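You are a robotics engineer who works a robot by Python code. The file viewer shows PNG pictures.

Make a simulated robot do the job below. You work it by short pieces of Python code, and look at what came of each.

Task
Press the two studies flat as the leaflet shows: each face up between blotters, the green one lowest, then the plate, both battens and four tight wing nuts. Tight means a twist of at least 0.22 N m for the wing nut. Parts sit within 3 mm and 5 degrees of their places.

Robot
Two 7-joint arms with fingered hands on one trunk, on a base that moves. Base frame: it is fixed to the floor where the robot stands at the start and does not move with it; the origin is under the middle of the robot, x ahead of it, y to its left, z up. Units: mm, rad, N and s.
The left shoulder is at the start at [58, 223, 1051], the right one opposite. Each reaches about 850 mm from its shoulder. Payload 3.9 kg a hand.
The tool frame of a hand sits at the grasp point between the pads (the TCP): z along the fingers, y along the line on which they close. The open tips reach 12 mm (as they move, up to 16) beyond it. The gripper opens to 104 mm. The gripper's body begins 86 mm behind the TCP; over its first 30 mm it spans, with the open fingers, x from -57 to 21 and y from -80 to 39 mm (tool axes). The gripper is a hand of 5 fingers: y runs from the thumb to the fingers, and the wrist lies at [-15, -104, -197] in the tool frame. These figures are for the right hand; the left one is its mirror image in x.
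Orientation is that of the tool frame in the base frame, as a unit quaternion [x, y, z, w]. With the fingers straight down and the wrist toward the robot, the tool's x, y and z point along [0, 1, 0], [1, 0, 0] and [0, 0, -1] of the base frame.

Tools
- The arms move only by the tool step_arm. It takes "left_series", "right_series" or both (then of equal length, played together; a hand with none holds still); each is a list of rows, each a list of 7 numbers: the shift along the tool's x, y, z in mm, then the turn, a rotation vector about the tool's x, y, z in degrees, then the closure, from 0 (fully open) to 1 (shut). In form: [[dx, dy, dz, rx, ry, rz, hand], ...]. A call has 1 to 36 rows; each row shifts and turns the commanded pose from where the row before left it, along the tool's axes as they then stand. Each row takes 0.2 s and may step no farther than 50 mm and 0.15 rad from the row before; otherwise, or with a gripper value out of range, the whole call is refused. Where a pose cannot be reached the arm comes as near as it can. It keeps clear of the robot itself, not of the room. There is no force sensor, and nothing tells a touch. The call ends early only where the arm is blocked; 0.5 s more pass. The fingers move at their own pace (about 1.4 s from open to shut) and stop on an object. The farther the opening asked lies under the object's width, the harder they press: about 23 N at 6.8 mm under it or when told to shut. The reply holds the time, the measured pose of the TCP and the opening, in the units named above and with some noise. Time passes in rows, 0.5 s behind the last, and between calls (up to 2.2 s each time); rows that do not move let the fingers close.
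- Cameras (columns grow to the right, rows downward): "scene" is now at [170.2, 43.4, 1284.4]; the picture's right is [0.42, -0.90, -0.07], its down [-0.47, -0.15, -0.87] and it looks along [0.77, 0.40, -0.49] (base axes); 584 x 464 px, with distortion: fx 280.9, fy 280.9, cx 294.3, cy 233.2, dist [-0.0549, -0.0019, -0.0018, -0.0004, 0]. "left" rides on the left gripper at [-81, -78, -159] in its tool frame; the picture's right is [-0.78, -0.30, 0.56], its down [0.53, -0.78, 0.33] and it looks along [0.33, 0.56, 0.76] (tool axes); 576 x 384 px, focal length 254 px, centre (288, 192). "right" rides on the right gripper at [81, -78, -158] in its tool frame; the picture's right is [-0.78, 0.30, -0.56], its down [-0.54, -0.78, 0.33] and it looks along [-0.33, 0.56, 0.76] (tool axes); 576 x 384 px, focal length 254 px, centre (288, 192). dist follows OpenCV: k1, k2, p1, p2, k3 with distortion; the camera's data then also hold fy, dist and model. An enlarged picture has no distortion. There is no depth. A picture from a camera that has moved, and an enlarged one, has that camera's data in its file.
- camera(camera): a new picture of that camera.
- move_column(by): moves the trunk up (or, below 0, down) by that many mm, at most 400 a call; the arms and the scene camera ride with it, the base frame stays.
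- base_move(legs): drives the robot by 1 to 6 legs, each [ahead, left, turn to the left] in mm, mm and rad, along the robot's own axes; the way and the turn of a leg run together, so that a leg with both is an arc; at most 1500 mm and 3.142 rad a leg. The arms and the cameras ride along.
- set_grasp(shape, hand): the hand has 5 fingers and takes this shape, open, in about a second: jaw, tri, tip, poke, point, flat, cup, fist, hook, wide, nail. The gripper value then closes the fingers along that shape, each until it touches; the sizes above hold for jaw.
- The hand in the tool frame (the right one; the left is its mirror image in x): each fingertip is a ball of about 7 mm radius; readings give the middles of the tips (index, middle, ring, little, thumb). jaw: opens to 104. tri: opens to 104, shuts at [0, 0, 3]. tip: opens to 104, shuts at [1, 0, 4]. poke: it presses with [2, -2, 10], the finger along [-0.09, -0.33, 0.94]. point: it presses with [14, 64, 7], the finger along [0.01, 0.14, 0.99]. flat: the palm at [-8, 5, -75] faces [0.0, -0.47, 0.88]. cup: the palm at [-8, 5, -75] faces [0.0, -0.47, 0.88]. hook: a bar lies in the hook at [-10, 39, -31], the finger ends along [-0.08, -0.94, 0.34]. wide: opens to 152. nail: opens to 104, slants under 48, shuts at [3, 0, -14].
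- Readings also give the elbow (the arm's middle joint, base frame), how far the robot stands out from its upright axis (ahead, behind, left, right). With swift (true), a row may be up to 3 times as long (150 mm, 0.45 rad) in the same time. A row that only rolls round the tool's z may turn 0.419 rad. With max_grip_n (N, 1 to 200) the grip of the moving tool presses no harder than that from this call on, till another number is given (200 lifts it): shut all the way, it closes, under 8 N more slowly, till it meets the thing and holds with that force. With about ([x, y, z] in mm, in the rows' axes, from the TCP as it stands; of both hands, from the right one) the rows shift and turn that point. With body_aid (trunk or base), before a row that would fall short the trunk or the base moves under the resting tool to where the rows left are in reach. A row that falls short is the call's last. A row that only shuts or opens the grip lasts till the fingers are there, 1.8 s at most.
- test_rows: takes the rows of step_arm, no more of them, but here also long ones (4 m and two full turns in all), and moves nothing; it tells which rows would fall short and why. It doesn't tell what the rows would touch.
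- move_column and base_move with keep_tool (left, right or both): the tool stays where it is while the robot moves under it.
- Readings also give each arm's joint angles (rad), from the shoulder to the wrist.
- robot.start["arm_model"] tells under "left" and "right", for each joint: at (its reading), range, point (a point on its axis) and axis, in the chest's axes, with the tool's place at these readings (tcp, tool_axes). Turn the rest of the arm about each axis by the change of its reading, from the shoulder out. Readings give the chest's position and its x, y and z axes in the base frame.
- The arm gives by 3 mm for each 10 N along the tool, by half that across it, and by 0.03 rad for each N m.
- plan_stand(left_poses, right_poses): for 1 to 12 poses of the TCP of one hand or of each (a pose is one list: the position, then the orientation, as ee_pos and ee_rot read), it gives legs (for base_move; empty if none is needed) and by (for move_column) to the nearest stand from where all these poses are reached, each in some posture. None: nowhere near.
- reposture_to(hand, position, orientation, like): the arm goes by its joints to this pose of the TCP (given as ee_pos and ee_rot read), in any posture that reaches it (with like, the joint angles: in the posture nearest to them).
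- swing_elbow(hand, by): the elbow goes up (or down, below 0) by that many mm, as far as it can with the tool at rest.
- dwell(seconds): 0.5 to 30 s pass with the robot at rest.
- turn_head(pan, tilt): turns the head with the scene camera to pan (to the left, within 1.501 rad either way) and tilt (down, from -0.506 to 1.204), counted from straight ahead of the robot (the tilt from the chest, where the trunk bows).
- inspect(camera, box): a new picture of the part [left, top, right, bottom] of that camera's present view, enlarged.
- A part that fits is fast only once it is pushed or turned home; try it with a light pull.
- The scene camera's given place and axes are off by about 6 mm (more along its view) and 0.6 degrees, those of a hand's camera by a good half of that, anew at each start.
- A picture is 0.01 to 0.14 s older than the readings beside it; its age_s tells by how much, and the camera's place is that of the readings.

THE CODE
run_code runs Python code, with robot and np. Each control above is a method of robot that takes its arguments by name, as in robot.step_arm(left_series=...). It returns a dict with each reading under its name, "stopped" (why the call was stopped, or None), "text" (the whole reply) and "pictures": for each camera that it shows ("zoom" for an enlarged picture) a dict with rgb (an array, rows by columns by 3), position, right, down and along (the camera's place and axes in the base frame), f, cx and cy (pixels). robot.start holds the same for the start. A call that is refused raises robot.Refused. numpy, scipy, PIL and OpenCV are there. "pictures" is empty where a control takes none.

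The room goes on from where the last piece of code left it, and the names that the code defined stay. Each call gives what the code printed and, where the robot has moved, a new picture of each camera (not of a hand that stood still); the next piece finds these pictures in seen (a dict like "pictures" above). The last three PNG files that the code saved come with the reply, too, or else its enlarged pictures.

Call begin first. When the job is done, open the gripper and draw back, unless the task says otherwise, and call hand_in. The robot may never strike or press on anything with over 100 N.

Request:
begin()

```text
The code runs in /workdir/runs/start0.
time_s: 0.0
left_ee_pos: [509.8, 325.2, 1043.5]
left_ee_rot: [0.708, 0.706, -0.001, -0.001]
left_opening: 103.8
left_shape: jaw
left_fingertips: [[-5.5, 57.8, 2.7], [11.4, 59.7, 4.0], [27.9, 59.7, -0.3], [43.1, 57.3, -19.1], [0.0, -59.3, 1.6]]
left_joint angles: [1.504, 0.951, -0.567, 1.85, 1.164, -1.892, 0.585]
left_elbow: [256.4, 481.5, 1018.6]
right_ee_pos: [570.9, -151.3, 1041.4]
right_ee_rot: [0.707, 0.708, -0.001, -0.001]
right_opening: 103.7
right_shape: jaw
right_fingertips: [[6.4, 58.7, 2.9], [-10.8, 58.4, 3.1], [-27.1, 58.9, 0.4], [-43.6, 57.2, -19.0], [0.1, -59.2, 2.1]]
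right_joint angles: [1.81, 0.595, -1.052, 1.679, -2.026, 1.77, -2.227]
right_elbow: [332.8, -390.3, 1082.2]
trunk travel left (down, up): [-175.0, 216.0]
robot x, y, heading: [0.8, -0.1, -0.001]
stands out: [646.0, 423.0, 564.0, 470.0]
chest position: [20.5, 0.4, 1055.5]
chest axes: [[0.9857, -0.0001, -0.1688], [0.0, 1.0, -0.0008], [0.1688, 0.0007, 0.9857]]
head pan, tilt: [0.445, 0.36]
at 0 s; pictures: scene, right, left
```

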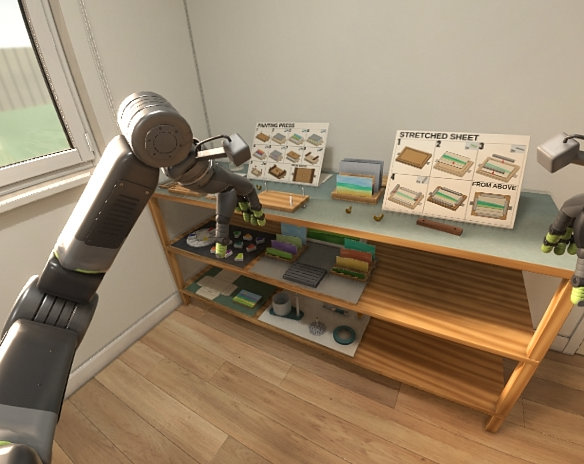

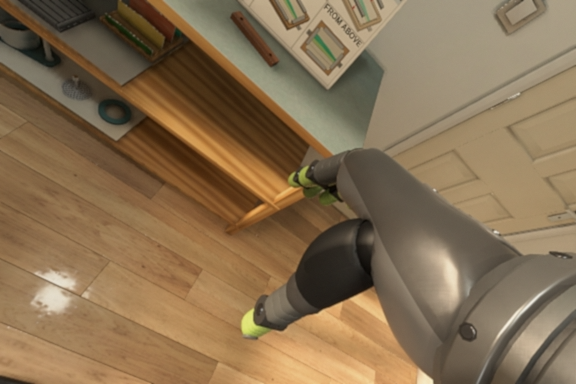

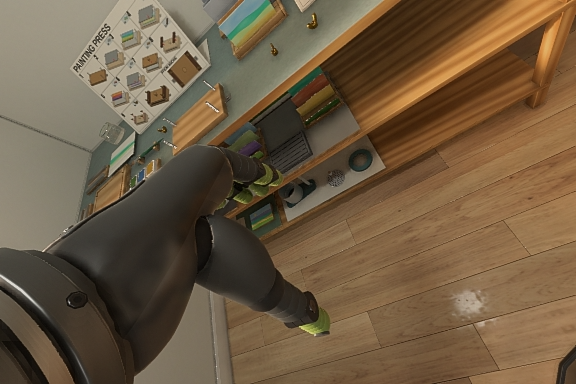

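```python
r=robot.inspect(camera="scene", box=[240,110,345,195])
from PIL import Image
Image.fromarray(r['pictures']['zoom']['rgb']).save('a.png')
r=robot.inspect(camera="left", box=[60,0,230,140])
Image.fromarray(r['pictures']['zoom']['rgb']).save('b.png')
r=robot.inspect(camera="scene", box=[230,140,410,260])
Image.fromarray(r['pictures']['zoom']['rgb']).save('c.png')
print(r['text'])
print(robot.start.keys())
print(robot.start['arm_model'])
```

```text
3.20 times; it has an f, cx and cy of its own
dict_keys(['stopped', 'text', 'time_s', 'left_ee_pos', 'left_ee_rot', 'left_opening', 'left_shape', 'left_fingertips', 'left_joint angles', 'left_elbow', 'right_ee_pos', 'right_ee_rot', 'right_opening', 'right_shape', 'right_fingertips', 'right_joint angles', 'right_elbow', 'trunk travel left (down, up)', 'robot x, y, heading', 'stands out', 'chest position', 'chest axes', 'head pan, tilt', 'pictures', 'arm_model'])
{'left': {'at': [1.50465, 0.95086, -0.56671, 1.8497, 1.16344, -1.89229, 0.58469], 'range': [[-1.15192, 2.96706], [-0.40143, 2.56563], [-2.56563, 2.56563], [0.03491, 2.51327], [-2.86234, 2.86234], [-2.00713, 2.00713], [-3.00197, 3.00197]], 'point': [[37.5, 152.7, 0.5], [37.5, 222.3, 0.5], [94.5, 302.2, -3.1], [237.2, 482.7, 4.8], [281.2, 445.8, 85.3], [345.3, 338.0, 248.2], [385.4, 338.0, 210.5]], 'axis': [[0.0001, -1.0, -0.0007], [0.0639, -0.0007, 0.998], [-0.5797, -0.814, 0.0365], [0.651, -0.4897, -0.58], [-0.3114, 0.5246, -0.7924], [-0.3777, -0.8335, -0.4033], [-0.7289, -0.001, 0.6846]], 'slides': [False, False, False, False, False, False, False], 'tcp': [481.7, 323.2, 71.6], 'tool_axes': [[-0.0002, 1.0, 0.0012], [0.9854, -0.0001, 0.1701], [0.1701, 0.0013, -0.9854]]}, 'right': {'at': [1.80921, 0.59481, -1.05313, 1.67918, -2.02668, 1.77029, -2.22791], 'range':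 [[-1.15192, 2.96706], [-0.40143, 2.56563], [-2.56563, 2.56563], [0.03491, 2.51327], [-2.86234, 2.86234], [-2.00713, 2.00713], [-3.00197, 3.00197]], 'point': [[37.6, -154.3, 0.2], [37.6, -223.8, 0.2], [116.6, -278.9, 19.5], [308.2, -393.1, 76.6], [350.7, -327.6, 137.2], [405.3, -168.1, 254.9], [445.4, -168.0, 217.2]], 'axis': [[0.0001, -1.0, -0.0007], [0.2383, 0.0008, -0.9712], [0.8045, -0.5604, 0.197], [-0.4764, -0.4105, 0.7775], [0.2657, 0.7757, 0.5724], [-0.5428, 0.6111, -0.5762], [0.7283, 0.0008, -0.6853]], 'slides': [False, False, False, False, False, False, False], 'tcp': [541.6, -152.9, 78.2], 'tool_axes': [[-0.0003, 1.0, 0.0008], [0.9856, 0.0002, 0.1692], [0.1692, 0.0008, -0.9856]]}}
at 0 s; pictures: a.png, b.png, c.png
```

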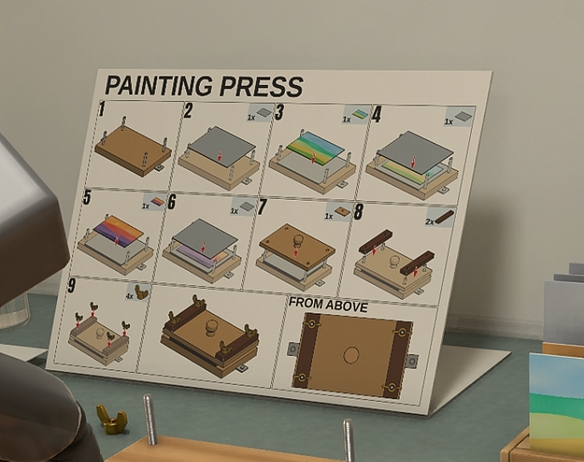

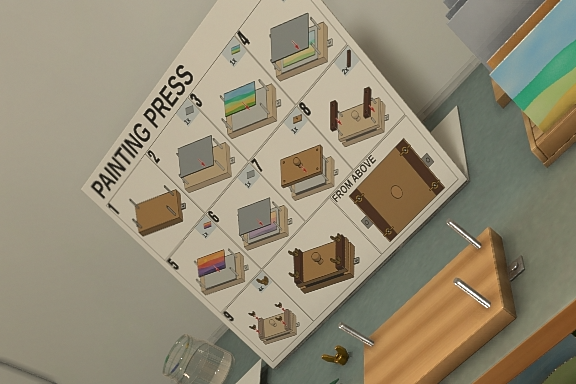

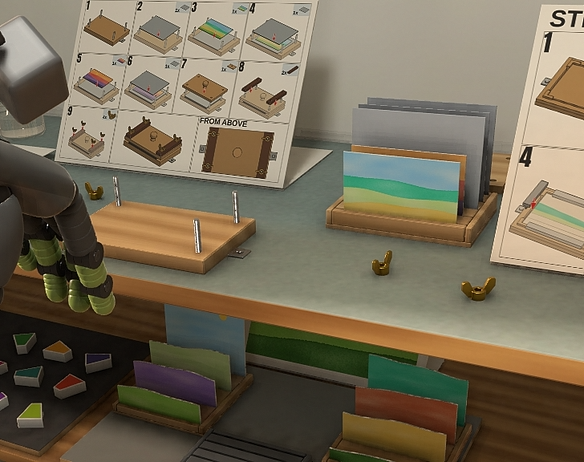

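```python
import cv2, json
from scipy.spatial.transform import Rotation as Rot
np.set_printoptions(precision=3, suppress=True, linewidth=150)
def save(p,name): Image.fromarray(p['rgb']).save(name)
def zoom(cam,box,name=None):
    r=robot.inspect(camera=cam,box=[int(b) for b in box]); p=r['pictures']['zoom']
    if name: save(p,name)
    return p
p=robot.start['pictures']['scene']; print({k:v for k,v in p.items() if k!='rgb'})
p=robot.start['pictures']['left']; print({k:v for k,v in p.items() if k!='rgb'})
z=zoom('left',[60,110,200,230],'a.png'); print({k:v for k,v in z.items() if k!='rgb'})
zoom('scene',[380,120,540,250],'b.png')
zoom('left',[190,0,340,90],'c.png')
```

```text
{'position': array([ 170.2,   43.4, 1284.4]), 'right': array([ 0.424, -0.903, -0.072]), 'down': array([-0.471, -0.152, -0.869]), 'along': array([ 0.773,  0.403, -0.49 ]), 'f': 280.9, 'cx': 294.3, 'cy': 233.2, 'fy': 280.9, 'dist': array([-0.055, -0.002, -0.002, -0.   ,  0.   ]), 'model': 'radial', 'age_s': 0.027}
{'position': array([ 431.5,  244.5, 1203.3]), 'right': array([-0.296, -0.777, -0.556]), 'down': array([-0.778,  0.534, -0.332]), 'along': array([ 0.555,  0.334, -0.762]), 'f': 254.3, 'cx': 288.0, 'cy': 192.0, 'age_s': 0.048}
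{'position': array([ 431.5,  244.5, 1203.3]), 'right': array([-0.296, -0.777, -0.556]), 'down': array([-0.778,  0.534, -0.332]), 'along': array([ 0.555,  0.334, -0.762]), 'f': 813.9, 'cx': 793.6, 'cy': 262.4, 'age_s': 0.048}
at 0 s; pictures: a.png, b.png, c.png
```

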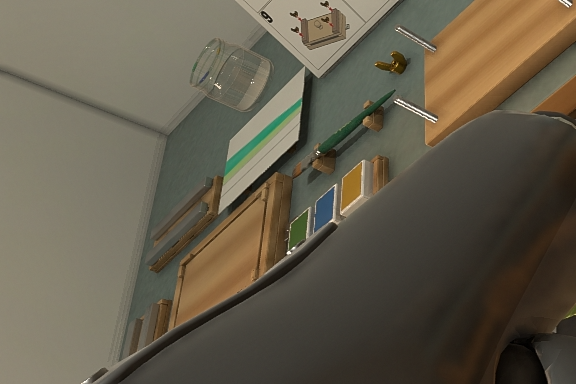

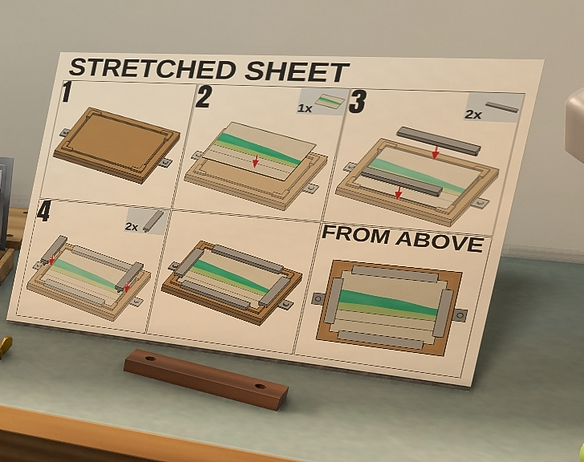

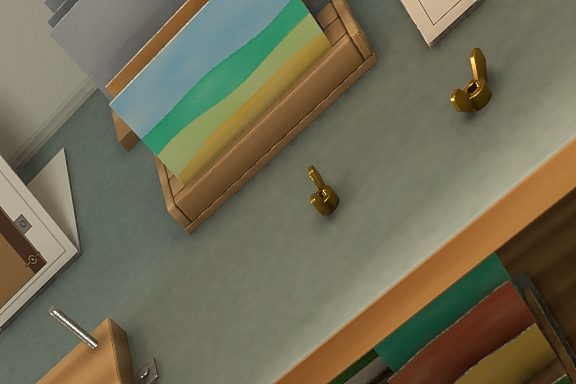

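```python
def ray(p,u,v):
    fx=p['f']; fy=p.get('fy',fx)
    if 'dist' in p and p['dist'] is not None:
        K=np.array([[fx,0,p['cx']],[0,fy,p['cy']],[0,0,1.]])
        x,y=cv2.undistortPoints(np.array([[[u,v]]],float),K,np.array(p['dist'],float))[0,0]
    else: x=(u-p['cx'])/fx; y=(v-p['cy'])/fy
    d=np.array(p['along'])+x*np.array(p['right'])+y*np.array(p['down'])
    return np.array(p['position'],float), d/np.linalg.norm(d)
def onz(p,u,v,z):
    o,d=ray(p,u,v); return o+d*(z-o[2])/d[2]
def tri(obs):
    A=np.zeros((3,3));b=np.zeros(3);rs=[]
    for p,u,v in obs:
        o,d=ray(p,u,v);M=np.eye(3)-np.outer(d,d);A+=M;b+=M@o;rs.append((o,M))
    X=np.linalg.solve(A,b)
    return X,[round(float(np.linalg.norm(M@(X-o))),1) for o,M in rs]
def proj(p,X):
    X=np.array(X,float)-p['position']; z=X@p['along']; x=X@p['right']/z; y=X@p['down']/z
    if 'dist' in p and p['dist'] is not None:
        k1,k2,p1,p2,k3=p['dist']; r2=x*x+y*y; k=1+k1*r2+k2*r2*r2+k3*r2**3
        x,y=x*k+2*p1*x*y+p2*(r2+2*x*x), y*k+p1*(r2+2*y*y)+2*p2*x*y
    return np.array([p['cx']+p['f']*x,p['cy']+p.get('fy',p['f'])*y]).T
S=robot.start['pictures']
print(tri([(S['scene'],378,218),(S['left'],312,24)]))
print(tri([(S['scene'],348,211),(S['left'],274,51)]))
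print(tri([(S['scene'],462,236),(S['right'],272,65)]))
print(tri([(S['scene'],417,224),(S['right'],232,17)]))
for uv in [(293,211),(309,201),(360,238),(520,262),(548,192),(575,272),(155,197),(375,202),(333,197)]:
    print(uv,onz(S['scene'],*uv,800))
```

```text
(array([1105.903,  184.923,  816.392]), [0.9, 0.9])
(array([1124.857,  300.975,  821.759]), [2.4, 2.4])
(array([1031.602,  -81.428,  829.935]), [1.1, 1.1])
(array([1089.705,   50.466,  818.149]), [2.1, 2.1])
(293, 211) [1101.41   525.489  800.   ]
(309, 201) [1215.312  501.767  800.   ]
(360, 238) [973.511 218.03  800.   ]
(520, 262) [ 981.063 -235.45   800.   ]
(548, 192) [1594.522 -452.803  800.   ]
(575, 272) [ 974.106 -365.713  800.   ]
(155, 197) [1054.643 1290.357  800.   ]
(375, 202) [1281.052  229.321  800.   ]
(333, 197) [1286.205  415.328  800.   ]
at 0 s; pictures: none, as the robot has not moved
```

```python
r=robot.move_column(by=210); print(r['text'])
r=robot.base_move(legs=[[300,250,0]]); print(r['text'])
r=robot.turn_head(pan=0.0,tilt=0.7); print(r['text'])
```

```text
time_s: 3.2
left_ee_pos: [510.9, 324.5, 1252.8]
left_ee_rot: [0.707, 0.708, 0.001, 0.001]
left_opening: 103.8
left_shape: jaw
left_fingertips: [[-5.5, 57.8, 2.7], [11.4, 59.7, 4.0], [27.9, 59.7, -0.3], [43.1, 57.3, -19.1], [0.0, -59.3, 1.6]]
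left_joint angles: [1.288, 0.808, -0.501, 1.698, 0.991, -1.885, 0.459]
left_elbow: [240.3, 455.4, 1221.5]
right_ee_pos: [569.4, -151.0, 1249.6]
right_ee_rot: [0.707, 0.708, -0.001, 0.001]
right_opening: 103.7
right_shape: jaw
right_fingertips: [[6.4, 58.7, 2.9], [-10.8, 58.4, 3.1], [-27.1, 58.9, 0.4], [-43.6, 57.2, -19.0], [0.1, -59.2, 2.1]]
right_joint angles: [1.759, 0.576, -1.288, 1.497, -1.953, 1.562, -2.274]
right_elbow: [287.3, -383.9, 1328.7]
trunk travel left (down, up): [-385.0, 6.0]
robot x, y, heading: [0.8, -0.1, -0.001]
stands out: [646.0, 305.0, 533.0, 460.0]
chest position: [-25.8, 0.6, 1270.6]
chest axes: [[1.0, 0.0, -0.0026], [0.0, 1.0, -0.0007], [0.0026, 0.0007, 1.0]]
head pan, tilt: [0.445, 0.36]
time_s: 6.3
left_ee_pos: [804.5, 593.6, 1254.3]
left_ee_rot: [0.706, 0.708, -0.002, 0.0]
left_opening: 103.8
left_shape: jaw
left_fingertips: [[-5.5, 57.8, 2.7], [11.4, 59.7, 4.0], [27.9, 59.7, -0.3], [43.1, 57.3, -19.1], [0.0, -59.3, 1.6]]
left_joint angles: [1.293, 0.805, -0.504, 1.691, 0.993, -1.89, 0.457]
left_elbow: [531.4, 718.3, 1223.7]
right_ee_pos: [866.0, 116.2, 1250.8]
right_ee_rot: [0.706, 0.709, -0.001, 0.0]
right_opening: 103.7
right_shape: jaw
right_fingertips: [[6.4, 58.7, 2.9], [-10.8, 58.4, 3.1], [-27.1, 58.9, 0.4], [-43.6, 57.2, -19.0], [0.1, -59.2, 2.1]]
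right_joint angles: [1.761, 0.576, -1.286, 1.496, -1.953, 1.562, -2.276]
right_elbow: [585.6, -115.9, 1331.3]
trunk travel left (down, up): [-385.0, 6.0]
robot x, y, heading: [292.9, 265.7, 0.003]
stands out: [646.0, 305.0, 533.0, 460.0]
chest position: [266.9, 267.6, 1270.1]
chest axes: [[1.0, 0.0039, -0.0028], [-0.0039, 1.0, -0.0008], [0.0027, 0.0008, 1.0]]
head pan, tilt: [0.445, 0.36]
time_s: 7.6
left_ee_pos: [804.3, 593.5, 1254.4]
left_ee_rot: [0.706, 0.708, -0.002, 0.0]
left_opening: 103.8
left_shape: jaw
left_fingertips: [[-5.5, 57.8, 2.7], [11.4, 59.7, 4.0], [27.9, 59.7, -0.3], [43.1, 57.3, -19.1], [0.0, -59.3, 1.6]]
left_joint angles: [1.293, 0.805, -0.504, 1.691, 0.993, -1.89, 0.457]
left_elbow: [531.4, 718.3, 1223.7]
right_ee_pos: [865.8, 115.8, 1251.1]
right_ee_rot: [0.706, 0.709, 0.0, 0.0]
right_opening: 103.7
right_shape: jaw
right_fingertips: [[6.4, 58.7, 2.9], [-10.8, 58.4, 3.1], [-27.1, 58.9, 0.4], [-43.6, 57.2, -19.0], [0.1, -59.2, 2.1]]
right_joint angles: [1.761, 0.576, -1.286, 1.494, -1.953, 1.562, -2.276]
right_elbow: [585.6, -115.9, 1331.3]
trunk travel left (down, up): [-385.0, 6.0]
robot x, y, heading: [292.9, 265.6, 0.003]
stands out: [646.0, 305.0, 532.0, 460.0]
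chest position: [266.5, 267.4, 1270.1]
chest axes: [[1.0, 0.0039, -0.0025], [-0.0039, 1.0, -0.0007], [0.0025, 0.0007, 1.0]]
head pan, tilt: [0.0, 0.7]
at 8 s; pictures: scene, right, left
```

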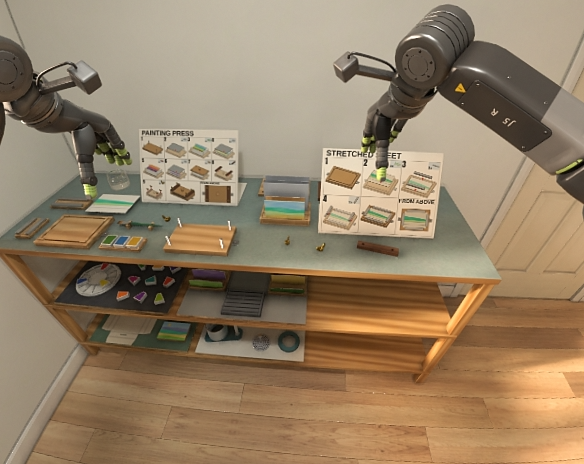

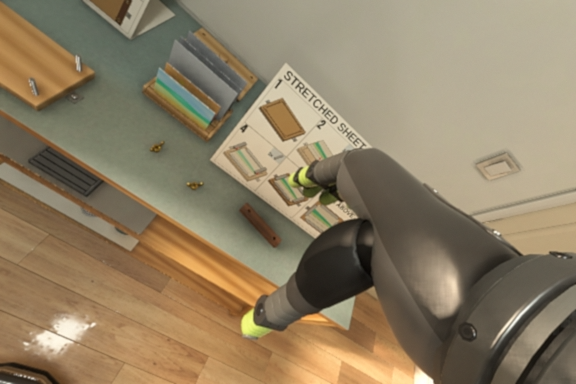

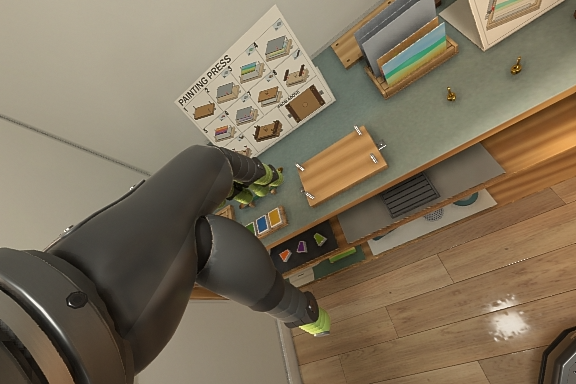

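```python
S1=dict(seen)
zoom('scene',[0,160,170,290],'a.png')
zoom('scene',[140,160,340,280],'b.png')
zoom('right',[120,10,290,150],'c.png')
```

```text
at 8 s; pictures: a.png, b.png, c.png
```

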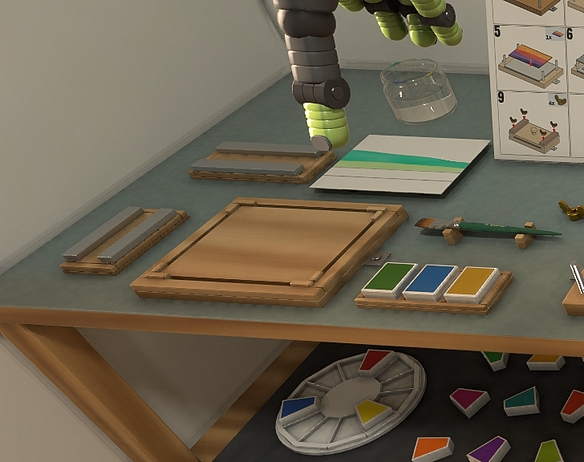

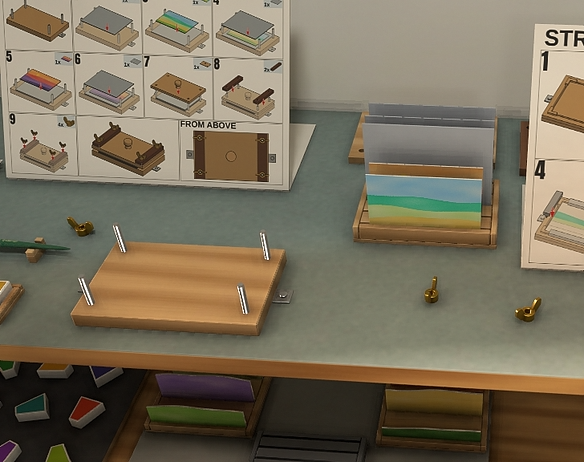

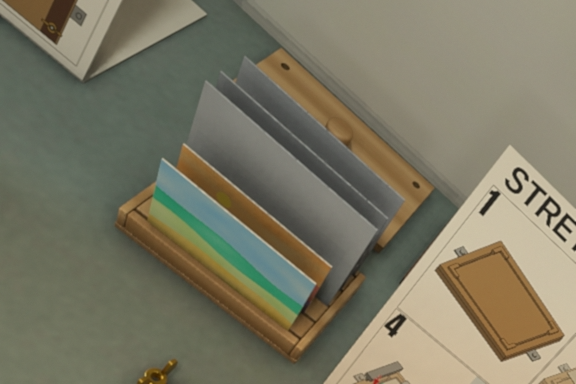

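```python
print('nut',tri([(S1['scene'],320.5,247),(S1['right'],195,185),(S1['left'],516,68)]))
print('nut',tri([(S1['scene'],287.5,242),(S1['right'],156,148),(S1['left'],451,97)]))
sc=S1['scene']
for n,uv in dict(tblFR=(501,279),tblFL=(0,249),tblBR=(447,185),baseFL=(164,250),baseFR=(228,253),leaf1L=(141,202),leaf1R=(238,205),leaf2L=(319,232),leaf2R=(433,238),rackFL=(260,222),rackFR=(310,223),wall=(250,176)).items():
    print(n,onz(sc,*uv,810))
print(tri([(sc,323,149),(S1['right'],286,64)]))
print(tri([(sc,238,130),(S1['left'],277,5)]))
print(tri([(sc,139,129),(S1['left'],174,103)]))
print(onz(S1['left'],545,365,150),onz(S1['left'],570,330,150),onz(S1['right'],20,368,150))
```

```text
nut (array([1076.157,  180.442,  833.604]), [2.2, 6.3, 4.8])
nut (array([1107.682,  295.36 ,  828.292]), [2.8, 6.3, 5.4])
tblFR [ 952.3   -398.596  810.   ]
tblFL [1079.369 1371.023  810.   ]
tblBR [1540.07  -462.083  810.   ]
baseFL [1085.288  728.785  810.   ]
baseFR [1072.484  498.542  810.   ]
leaf1L [1387.318  941.867  810.   ]
leaf1R [1364.112  509.539  810.   ]
leaf2L [1187.143  176.818  810.   ]
leaf2R [1153.744 -245.907  810.   ]
rackFL [1247.165  404.455  810.   ]
rackFR [1241.72  208.53  810.  ]
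wall [1616.005  489.979  810.   ]
(array([1287.628,  171.073, 1092.642]), [1.7, 1.7])
(array([1489.959,  495.567, 1083.59 ]), [1.2, 1.2])
(array([1601.814,  962.645, 1052.369]), [2.8, 2.8])
[504.256 437.12  150.   ] [569.012 316.254 150.   ] [552.999 288.639 150.   ]
at 8 s; pictures: none, as the robot has not moved
```

```python
ST={}
def upd(r):
    for k,v in r.items():
        if k not in('pictures','text'): ST[k]=v
    if r.get('stopped'): print('STOPPED:',r['stopped'])
    return r
upd(robot.dwell(seconds=0.5))
def pose(h): return np.array(ST[h+'_ee_pos'],float), Rot.from_quat(ST[h+'_ee_rot']).as_matrix()
RD=np.array([[0,1,0],[1,0,0],[0,0,-1.]]).T
def Rz(a): return Rot.from_euler('z',a,degrees=True).as_matrix()
def Ry(a): return Rot.from_euler('y',a,degrees=True).as_matrix()
def Rx(a): return Rot.from_euler('x',a,degrees=True).as_matrix()
GR={'left':0.0,'right':0.0}
def mkrows(p0,R0,p1,R1,g0,g1,step=40,rstep=7.5,nmin=1):
    dv=Rot.from_matrix(R0.T@R1).as_rotvec()
    n=max(nmin,int(np.ceil(np.linalg.norm(p1-p0)/step)),int(np.ceil(np.degrees(np.linalg.norm(dv))/rstep)))
    rows=[];R=R0.copy()
    for i in range(n):
        d=R.T@((p1-p0)/n)
        rows.append([*map(float,d),*map(float,np.degrees(dv/n)),float(g0+(g1-g0)*(i+1)/n)])
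        R=R@Rot.from_rotvec(dv/n).as_matrix()
    return rows
def pathrows(h,wps,step=40,rstep=7.5):
    p,R=pose(h);g=GR[h];rows=[]
    for w in wps:
        p1=np.array(w[0],float) if w[0] is not None else p
        R1=w[1] if len(w)>1 and w[1] is not None else R
        g1=w[2] if len(w)>2 and w[2] is not None else g
        rows+=mkrows(p,R,p1,R1,g1,g1,step,rstep);p,R,g=p1,R1,g1
    return rows,g
def show(h):
    p,R=pose(h); print(h,'pos',p,'x',R[:,0],'y',R[:,1],'z',R[:,2],'open',ST[h+'_opening'],'q',ST[h+'_joint angles'],'elb',ST[h+'_elbow'])
def path(h,wps,step=40,rstep=7.5,quiet=False,**kw):
    rows,g=pathrows(h,wps,step,rstep);r=None
    for i in range(0,len(rows),36):
        r=upd(robot.step_arm(**{h+'_series':rows[i:i+36]},**kw))
        if r.get('stopped'): break
    GR[h]=g
    if not quiet: show(h)
    return r
def go(h,p=None,R=None,g=None,**kw): return path(h,[(p,R,g)],**kw)
def test(h,wps):
    rows,g=pathrows(h,wps,step=400,rstep=60)
    r=robot.test_rows(**{h+'_series':rows}); print(r['text']); return r
r=upd(robot.base_move(legs=[[250,30,0]])); print(r['text'])
upd(robot.turn_head(pan=0.0,tilt=0.8))
```

```text
time_s: 10.8
left_ee_pos: [1060.5, 622.1, 1254.1]
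left_ee_rot: [0.706, 0.708, -0.001, 0.001]
left_opening: 103.8
left_shape: jaw
left_fingertips: [[-5.5, 57.8, 2.7], [11.4, 59.7, 4.0], [27.9, 59.7, -0.3], [43.1, 57.3, -19.1], [0.0, -59.3, 1.6]]
left_joint angles: [1.293, 0.805, -0.503, 1.693, 0.993, -1.89, 0.459]
left_elbow: [789.4, 752.1, 1224.4]
right_ee_pos: [1123.1, 148.9, 1250.3]
right_ee_rot: [0.706, 0.709, -0.001, 0.0]
right_opening: 103.7
right_shape: jaw
right_fingertips: [[6.4, 58.7, 2.9], [-10.8, 58.4, 3.1], [-27.1, 58.9, 0.4], [-43.6, 57.2, -19.0], [0.1, -59.2, 2.1]]
right_joint angles: [1.761, 0.576, -1.286, 1.497, -1.951, 1.564, -2.274]
right_elbow: [846.0, -88.3, 1332.5]
trunk travel left (down, up): [-385.0, 6.0]
robot x, y, heading: [553.4, 293.8, 0.005]
stands out: [646.0, 305.0, 533.0, 460.0]
chest position: [524.5, 297.4, 1270.4]
chest axes: [[1.0, 0.004, -0.0028], [-0.004, 1.0, -0.0007], [0.0028, 0.0007, 1.0]]
head pan, tilt: [0.0, 0.7]
at 12 s; pictures: scene, right, left
```

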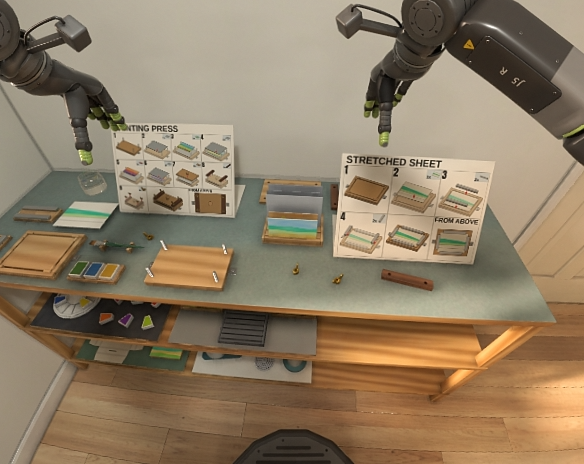

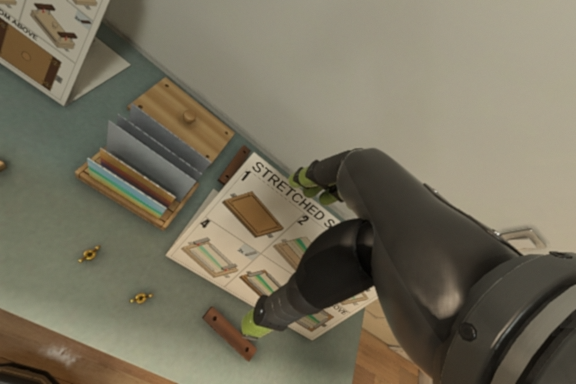

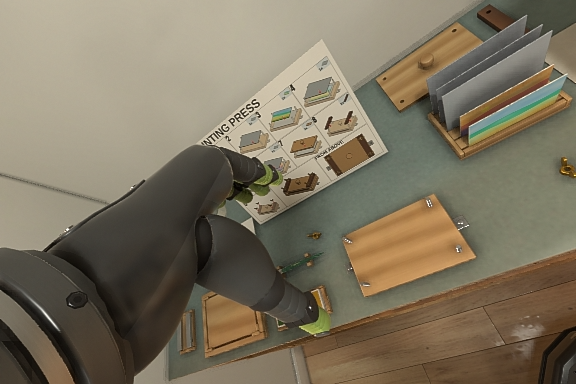

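```python
S2=dict(seen)
print('nut',tri([(S2['scene'],338,280),(S2['right'],141,298),(S1['right'],195,185)]))
print('nut',tri([(S2['scene'],296,270),(S2['right'],90,255),(S2['left'],568,170)]))
print('knob',tri([(S2['right'],189,117),(S2['left'],426,59)]))
test('right',[([1300,150,1250],RD)])
test('left',[([1300,620,1250],RD)])
zoom('right',[100,60,290,230],'a.png')
```

```text
nut (array([1072.055,  178.404,  835.09 ]), [2.3, 0.9, 2.9])
nut (array([1108.31 ,  294.416,  831.464]), [2.5, 5.3, 3.8])
knob (array([1478.885,  312.644,  850.032]), [7.4, 7.4])
right hand would fall short: row 1 (row 1: the arm is stretched; short by 28.0 mm and 0.0 rad; no clear posture reaches the last pose from here; it does with the base 100.0 mm ahead and 0.0 to the left; it does with the tool turned by [0.367, -0.367, 0.0] rad about the base axes; with body_aid the robot looks for a place from which the rows are in reach)
right fingertips at the last pose, as now bent (base frame): [[1356.0, 154.0, 1249.0], [1357.0, 137.0, 1248.0], [1357.0, 120.0, 1252.0], [1355.0, 105.0, 1271.0], [1239.0, 148.0, 1250.0]]
left hand would fall short: row 1 (row 1: the arm is stretched; short by 39.0 mm and 0.0 rad; no clear posture reaches the last pose from here; it does with the base 100.0 mm ahead and 0.0 to the left; it does with the tool turned by [0.367, -0.367, 0.0] rad about the base axes; with body_aid the robot looks for a place from which the rows are in reach)
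left fingertips at the last pose, as now bent (base frame): [[1357.0, 614.0, 1249.0], [1358.0, 632.0, 1248.0], [1359.0, 648.0, 1252.0], [1356.0, 663.0, 1271.0], [1240.0, 620.0, 1250.0]]
at 12 s; pictures: scene, a.png
```

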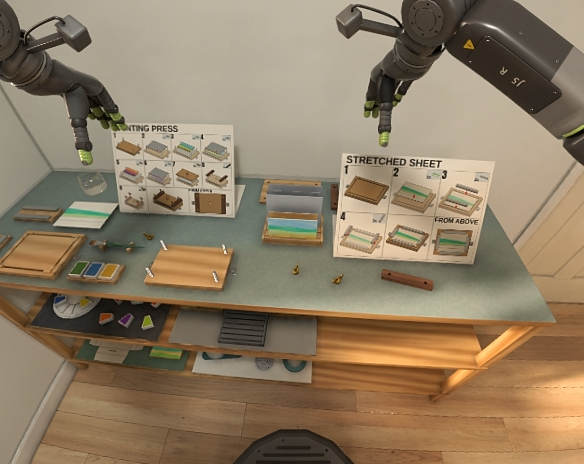

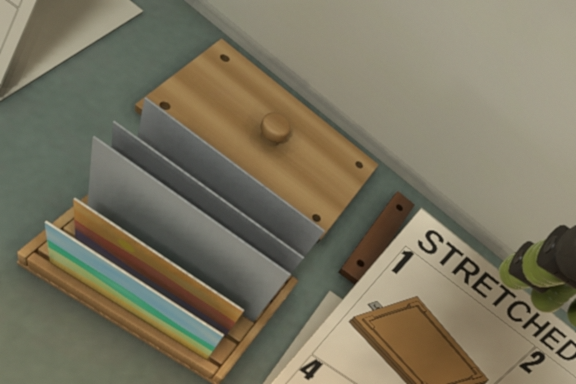

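```python
sc=S2['scene']
for z in (100,150,200,250,300): print(z,onz(sc,295,429,z),onz(S2['left'],543,350,z))
for n,uv in dict(tblFR=(556,321),tblF=(300,306),tblF2=(100,291),tblBR=(485,196),wall=(250,178),baseFL=(145,281),baseFR=(222,288),leaf1L=(120,211),leaf1R=(235,218),leaf2L=(333,256),leaf2R=(473,265),rackFL=(262,240),rackFR=(322,243),batR=(433,287),batL=(381,278),nut3=(148,236)).items():
    print(n,onz(sc,*uv,825))
print('legR',onz(sc,432,401,0),'legL',onz(sc,82,368,0))
for P in ([1480,312,860],[1480,170,840],[1150,600,860],[1300,300,950]):
    q=Rot.from_matrix(RD).as_quat().tolist()
    print(P,robot.plan_stand(right_poses=[P+q])['text'])
    print(P,robot.plan_stand(left_poses=[P+q])['text'])
```

```text
100 [831.538 294.595 100.   ] [788.462 444.759 100.   ]
150 [824.228 294.715 150.   ] [795.827 448.456 150.   ]
200 [816.918 294.835 200.   ] [803.191 452.152 200.   ]
250 [809.608 294.955 250.   ] [810.556 455.849 250.   ]
300 [802.298 295.075 300.   ] [817.921 459.545 300.   ]
tblFR [ 944.688 -386.833  825.   ]
tblF [1000.066  283.99   825.   ]
tblF2 [1037.345  837.501  825.   ]
tblBR [1464.811 -432.904  825.   ]
wall [1571.783  478.922  825.   ]
baseFL [1073.365  720.852  825.   ]
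baseFR [1053.654  497.191  825.   ]
leaf1L [1371.219  926.226  825.   ]
leaf1R [1335.485  503.449  825.   ]
leaf2L [1168.692  182.887  825.   ]
leaf2R [1132.799 -235.286  825.   ]
rackFL [1233.383  402.113  825.   ]
rackFR [1221.376  212.678  825.   ]
batR [1057.007  -86.043  825.   ]
batL [1088.27    53.949  825.   ]
nut3 [1248.494  776.267  825.   ]
legR [ 951.731 -357.713    0.   ] legL [1083.079 1397.833    0.   ]
[1480, 312, 860] legs: [[150.0, 75.0, 0.0], [0.0, 0.0, 0.524]]
by: -300.0
[1480, 312, 860] legs: [[150.0, 0.0, 0.0], [0.0, 0.0, -0.524]]
by: -300.0
[1480, 170, 840] legs: [[150.0, 0.0, 0.0], [0.0, 0.0, 0.524]]
by: -300.0
[1480, 170, 840] legs: [[150.0, -75.0, 0.0], [0.0, 0.0, -0.524]]
by: -300.0
[1150, 600, 860] legs: [[150.0, 150.0, 0.0]]
by: -100.0
[1150, 600, 860] legs: []
by: -100.0
[1300, 300, 950] legs: [[150.0, 150.0, 0.0]]
by: 0.0
[1300, 300, 950] legs: [[150.0, -75.0, 0.0]]
by: -100.0
at 12 s; pictures: scene
```

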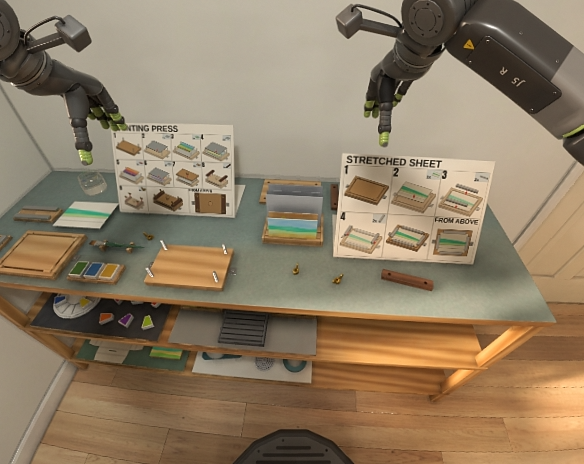

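```python
def base_to(x,y,th,**kw):
    X,Y,H=ST['robot x, y, heading']
    d=np.array([x-X,y-Y]); c,s=np.cos(H),np.sin(H)
    legs=[[float(c*d[0]+s*d[1]),float(-s*d[0]+c*d[1]),0.0]]
    if abs(th-H)>0.004: legs.append([0.0,0.0,float(th-H)])
    r=upd(robot.base_move(legs=legs,**kw)); print('base',ST['robot x, y, heading'],'chest',ST['chest position']); return r
base_to(650,200,-0.075)
show('left');show('right')
test('right',[([1380,0,1200],Rz(-4)@RD)])
test('left',[([1400,480,1200],Rz(-4)@RD)])
```

```text
base [648.1, 200.6, -0.076] chest [619.6, 200.9, 1270.3]
left pos [1179.8  485.8 1253.3] x [ 0.072  0.997 -0.003] y [ 0.997 -0.072 -0.003] z [-0.003 -0.003 -1.   ] open 103.5 q [1.293, 0.805, -0.504, 1.689, 0.991, -1.89, 0.457] elb [918.2, 632.2, 1223.7]
right pos [1204.5    5.3 1249.9] x [ 0.072  0.997 -0.001] y [ 0.997 -0.072  0.001] z [ 0.001 -0.001 -1.   ] open 103.5 q [1.761, 0.574, -1.286, 1.492, -1.953, 1.562, -2.276] elb [907.1, -206.1, 1329.8]
right hand would fall short: row 1 (row 1: the arm is stretched; short by 17.0 mm and 0.0 rad; no clear posture reaches the last pose from here; it does with the base 100.0 mm ahead and 0.0 to the left; it does with the tool turned by [0.349, -0.401, 0.0] rad about the base axes; with body_aid the robot looks for a place from which the rows are in reach)
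right fingertips at the last pose, as now bent (base frame): [[1437.0, 3.0, 1199.0], [1437.0, -14.0, 1198.0], [1436.0, -31.0, 1202.0], [1433.0, -46.0, 1221.0], [1320.0, 5.0, 1200.0]]
left hand would fall short: row 1 (row 1: the arm is stretched; short by 9.0 mm and 0.0 rad; no clear posture reaches the last pose from here; it does with the base 100.0 mm ahead and 0.0 to the left; it does with the tool turned by [0.349, -0.401, 0.0] rad about the base axes; with body_aid the robot looks for a place from which the rows are in reach)
left fingertips at the last pose, as now bent (base frame): [[1456.0, 469.0, 1199.0], [1458.0, 486.0, 1198.0], [1460.0, 503.0, 1202.0], [1458.0, 518.0, 1221.0], [1339.0, 484.0, 1200.0]]
at 14 s; pictures: scene, right, left
```

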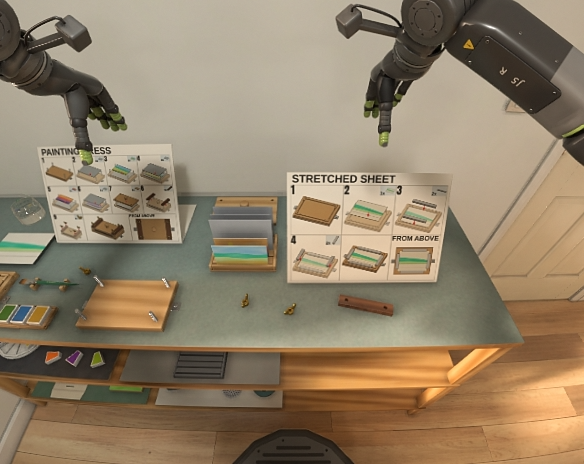

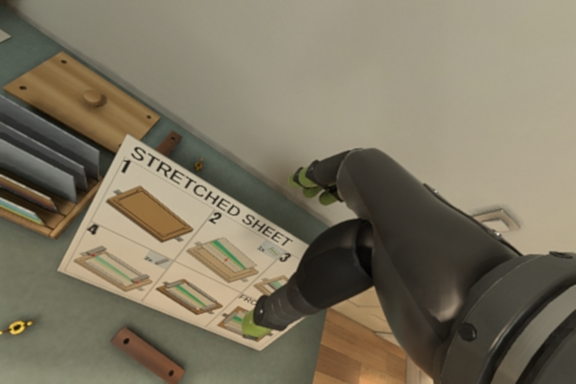

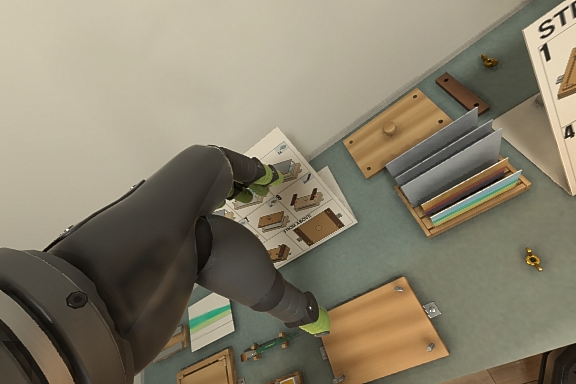

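```python
S3=dict(seen)
np.set_printoptions(precision=4)
print({k:v for k,v in seen['left'].items() if k!='rgb'})
np.set_printoptions(precision=3)
V={}
def snap(cam,name,sv=None):
    r=robot.camera(camera=cam); p=r['pictures'][cam]; p['cam']=cam; V[name]=p
    if sv: save(p,sv)
    return p
r=robot.camera(camera='left'); print(r['text'], r.keys())
TH=-4.3
R0=Rz(TH)@RD
go('right',[1150,-100,1250],R0)
go('left',[1350,330,1180],R0)
snap('left','L1','a.png')
```

```text
{'position': array([1096.3,  410.2, 1412.9]), 'right': array([-0.3517, -0.754 , -0.5548]), 'down': array([-0.7376,  0.5881, -0.3316]), 'along': array([ 0.5763,  0.2926, -0.7631]), 'f': 254.3, 'cx': 288.0, 'cy': 192.0, 'age_s': 0.042}
taken dict_keys(['stopped', 'text', 'taken', 'pictures'])
right pos [1149.8 -101.2 1251.4] x [ 0.072  0.997 -0.001] y [ 0.997 -0.072  0.004] z [ 0.004 -0.002 -1.   ] open 103.5 q [1.738, 0.901, -1.227, 1.691, -1.866, 1.564, -2.4] elb [837.3, -284.2, 1315.4]
left pos [1350.9  324.3 1180.5] x [ 0.072  0.997 -0.   ] y [ 0.997 -0.072 -0.003] z [-0.003  0.    -1.   ] open 103.5 q [1.473, 0.265, -0.813, 0.887, 0.723, -1.449, 0.391] elb [994.4, 467.8, 1252.1]
at 18 s; pictures: scene, right, left, a.png
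```

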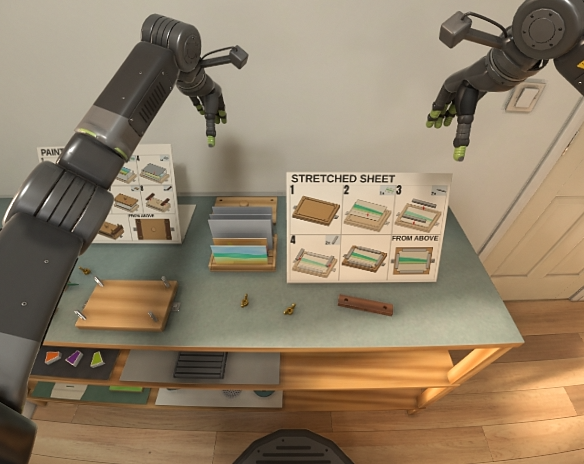

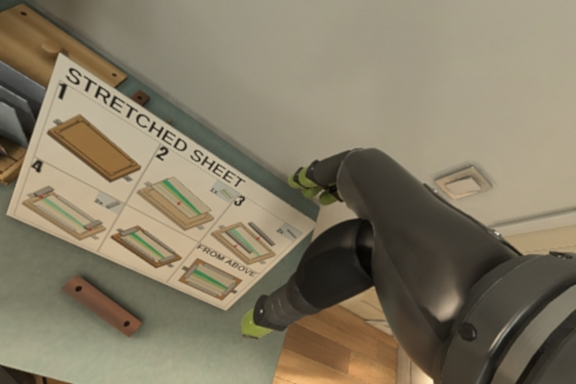

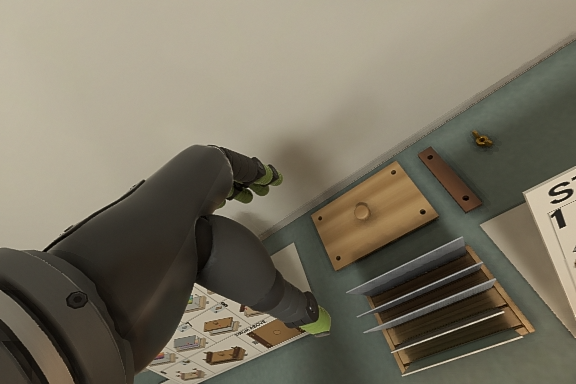

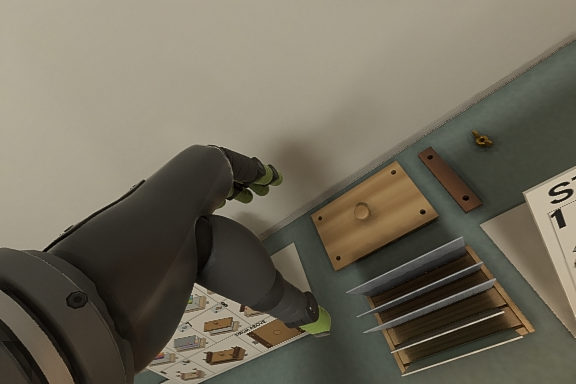

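```python
def zsnap(cam,box,name,sv=None):
    p=zoom(cam,box,sv); p['cam']=cam; V[name]=p; return p
zsnap('left',[330,222,560,384],'L1rack','a.png')
zsnap('left',[300,110,520,280],'L1plate','b.png')
go('left',[1250,400,1150],R0)
go('left',[1250,400,1150],R0)
snap('left','L2')
```

```text
left pos [1250.1  404.  1151.5] x [ 0.081  0.997 -0.001] y [ 0.997 -0.081  0.004] z [ 0.004 -0.002 -1.   ] open 103.5 q [1.19, 0.634, -0.698, 1.56, 0.806, -1.625, 0.532] elb [942.2, 584.8, 1184.8]
left pos [1250.1  400.1 1150.1] x [0.069 0.998 0.003] y [ 0.998 -0.069 -0.006] z [-0.006  0.003 -1.   ] open 103.5 q [1.196, 0.623, -0.703, 1.552, 0.801, -1.635, 0.541] elb [943.1, 584.2, 1182.8]
at 22 s; pictures: scene, left, a.png, b.png
```

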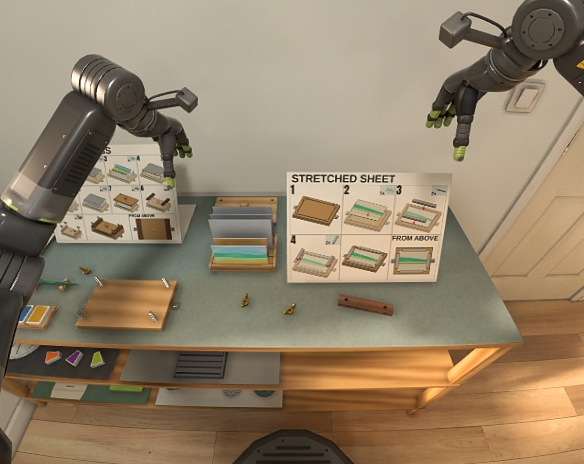

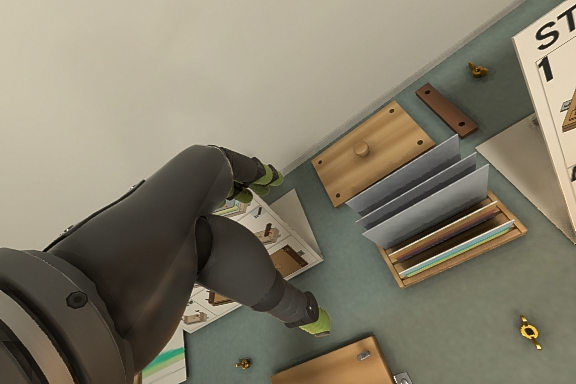

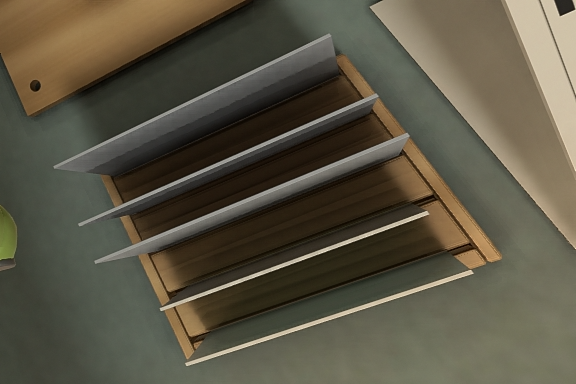

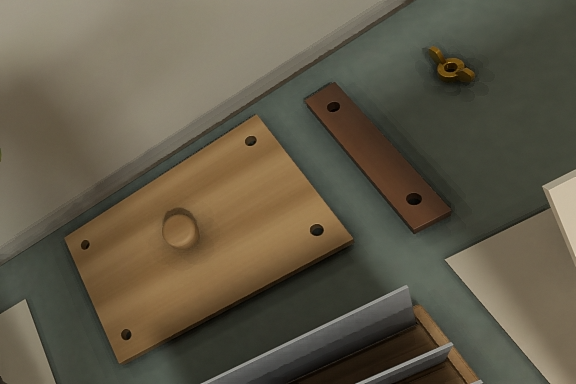

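```python
zsnap('left',[320,130,550,300],'L2rack')
views=[([1150,450,1120],R0),([1100,560,1060],Rz(-30)@R0),([1100,600,1060],Rz(-20)@Ry(20)@R0),([1120,480,1060],Rz(25)@R0),([1150,560,1120],Rx(-20)@R0),([1080,560,1040],Rz(-50)@Ry(-15)@R0),([1100,420,1080],Rx(20)@Rz(-10)@R0),([1130,680,1080],Rz(-45)@R0)]
for i,(p,R) in enumerate(views):
    r=go('left',p,R)
    if r['stopped']: break
    upd(robot.dwell(seconds=0.5))
    snap('left','LC%d'%i)
def montage(names,fn,cols=3,sc=1.0):
    ims=[(V[n]['rgb'] if isinstance(n,str) else n) for n in names]
    H=max(i.shape[0] for i in ims);W=max(i.shape[1] for i in ims)
    rows=(len(ims)+cols-1)//cols
    M=np.zeros((rows*H,cols*W,3),np.uint8)
    for k,im in enumerate(ims): M[(k//cols)*H:(k//cols)*H+im.shape[0],(k%cols)*W:(k%cols)*W+im.shape[1]]=im
    if sc!=1: M=cv2.resize(M,None,fx=sc,fy=sc,interpolation=cv2.INTER_AREA if sc<1 else cv2.INTER_CUBIC)
    Image.fromarray(M).save(fn)
montage([n for n in V if n.startswith('LC')],'a.png')
```

```text
left pos [1148.4  449.6 1119.3] x [0.072 0.997 0.002] y [ 0.997 -0.072  0.007] z [ 0.007  0.001 -1.   ] open 103.5 q [0.918, 0.918, -0.557, 1.997, 0.913, -1.648, 0.67] elb [864.6, 660.9, 1157.4]
left pos [1100.7  559.6 1058.9] x [ 0.562  0.827 -0.006] y [ 0.827 -0.562 -0.001] z [-0.004 -0.005 -1.   ] open 103.5 q [0.396, 1.367, -0.288, 1.866, 1.545, -1.1, -0.192] elb [742.5, 736.3, 1212.7]
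left pos [1100.2  598.4 1063. ] x [ 0.409  0.912 -0.022] y [ 0.855 -0.391 -0.34 ] z [-0.319  0.12  -0.94 ] open 103.5 q [0.782, 1.162, -0.48, 1.653, 1.339, -1.625, -0.059] elb [804.7, 709.3, 1184.9]
left pos [1122.   481.1 1059.4] x [-0.355  0.935 -0.001] y [ 0.935  0.355 -0.004] z [-0.004 -0.002 -1.   ] open 103.5 q [0.75, 0.958, -0.588, 2.105, 0.674, -1.758, 1.101] elb [839.1, 671.8, 1136.7]
left pos [1148.   563.  1118.6] x [ 0.074  0.938 -0.339] y [ 0.997 -0.07   0.024] z [-0.002 -0.34  -0.94 ] open 103.5 q [0.557, 1.234, -0.223, 1.738, 1.445, -1.225, 0.368] elb [770.0, 720.3, 1186.9]
left pos [1080.9  558.9 1041.9] x [0.811 0.584 0.02 ] y [ 0.559 -0.786  0.262] z [ 0.169 -0.202 -0.965] open 103.5 q [-0.063, 1.161, 0.232, 1.775, 1.836, -1.136, -0.859] elb [707.9, 721.2, 1144.6]
left pos [1099.4  419.1 1077.3] x [0.245 0.911 0.332] y [ 0.97  -0.231 -0.081] z [ 0.003  0.342 -0.94 ] open 103.5 q [0.881, 0.787, -0.709, 2.183, 0.658, -1.897, 0.548] elb [882.1, 627.8, 1132.2]
left pos [1130.8  680.3 1080.1] x [0.759 0.651 0.001] y [ 0.651 -0.759 -0.004] z [-0.001  0.004 -1.   ] open 103.5 q [0.698, 1.201, -0.272, 1.279, 1.665, -1.515, -0.904] elb [786.0, 715.0, 1187.7]
at 42 s; pictures: scene, left, a.png
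```

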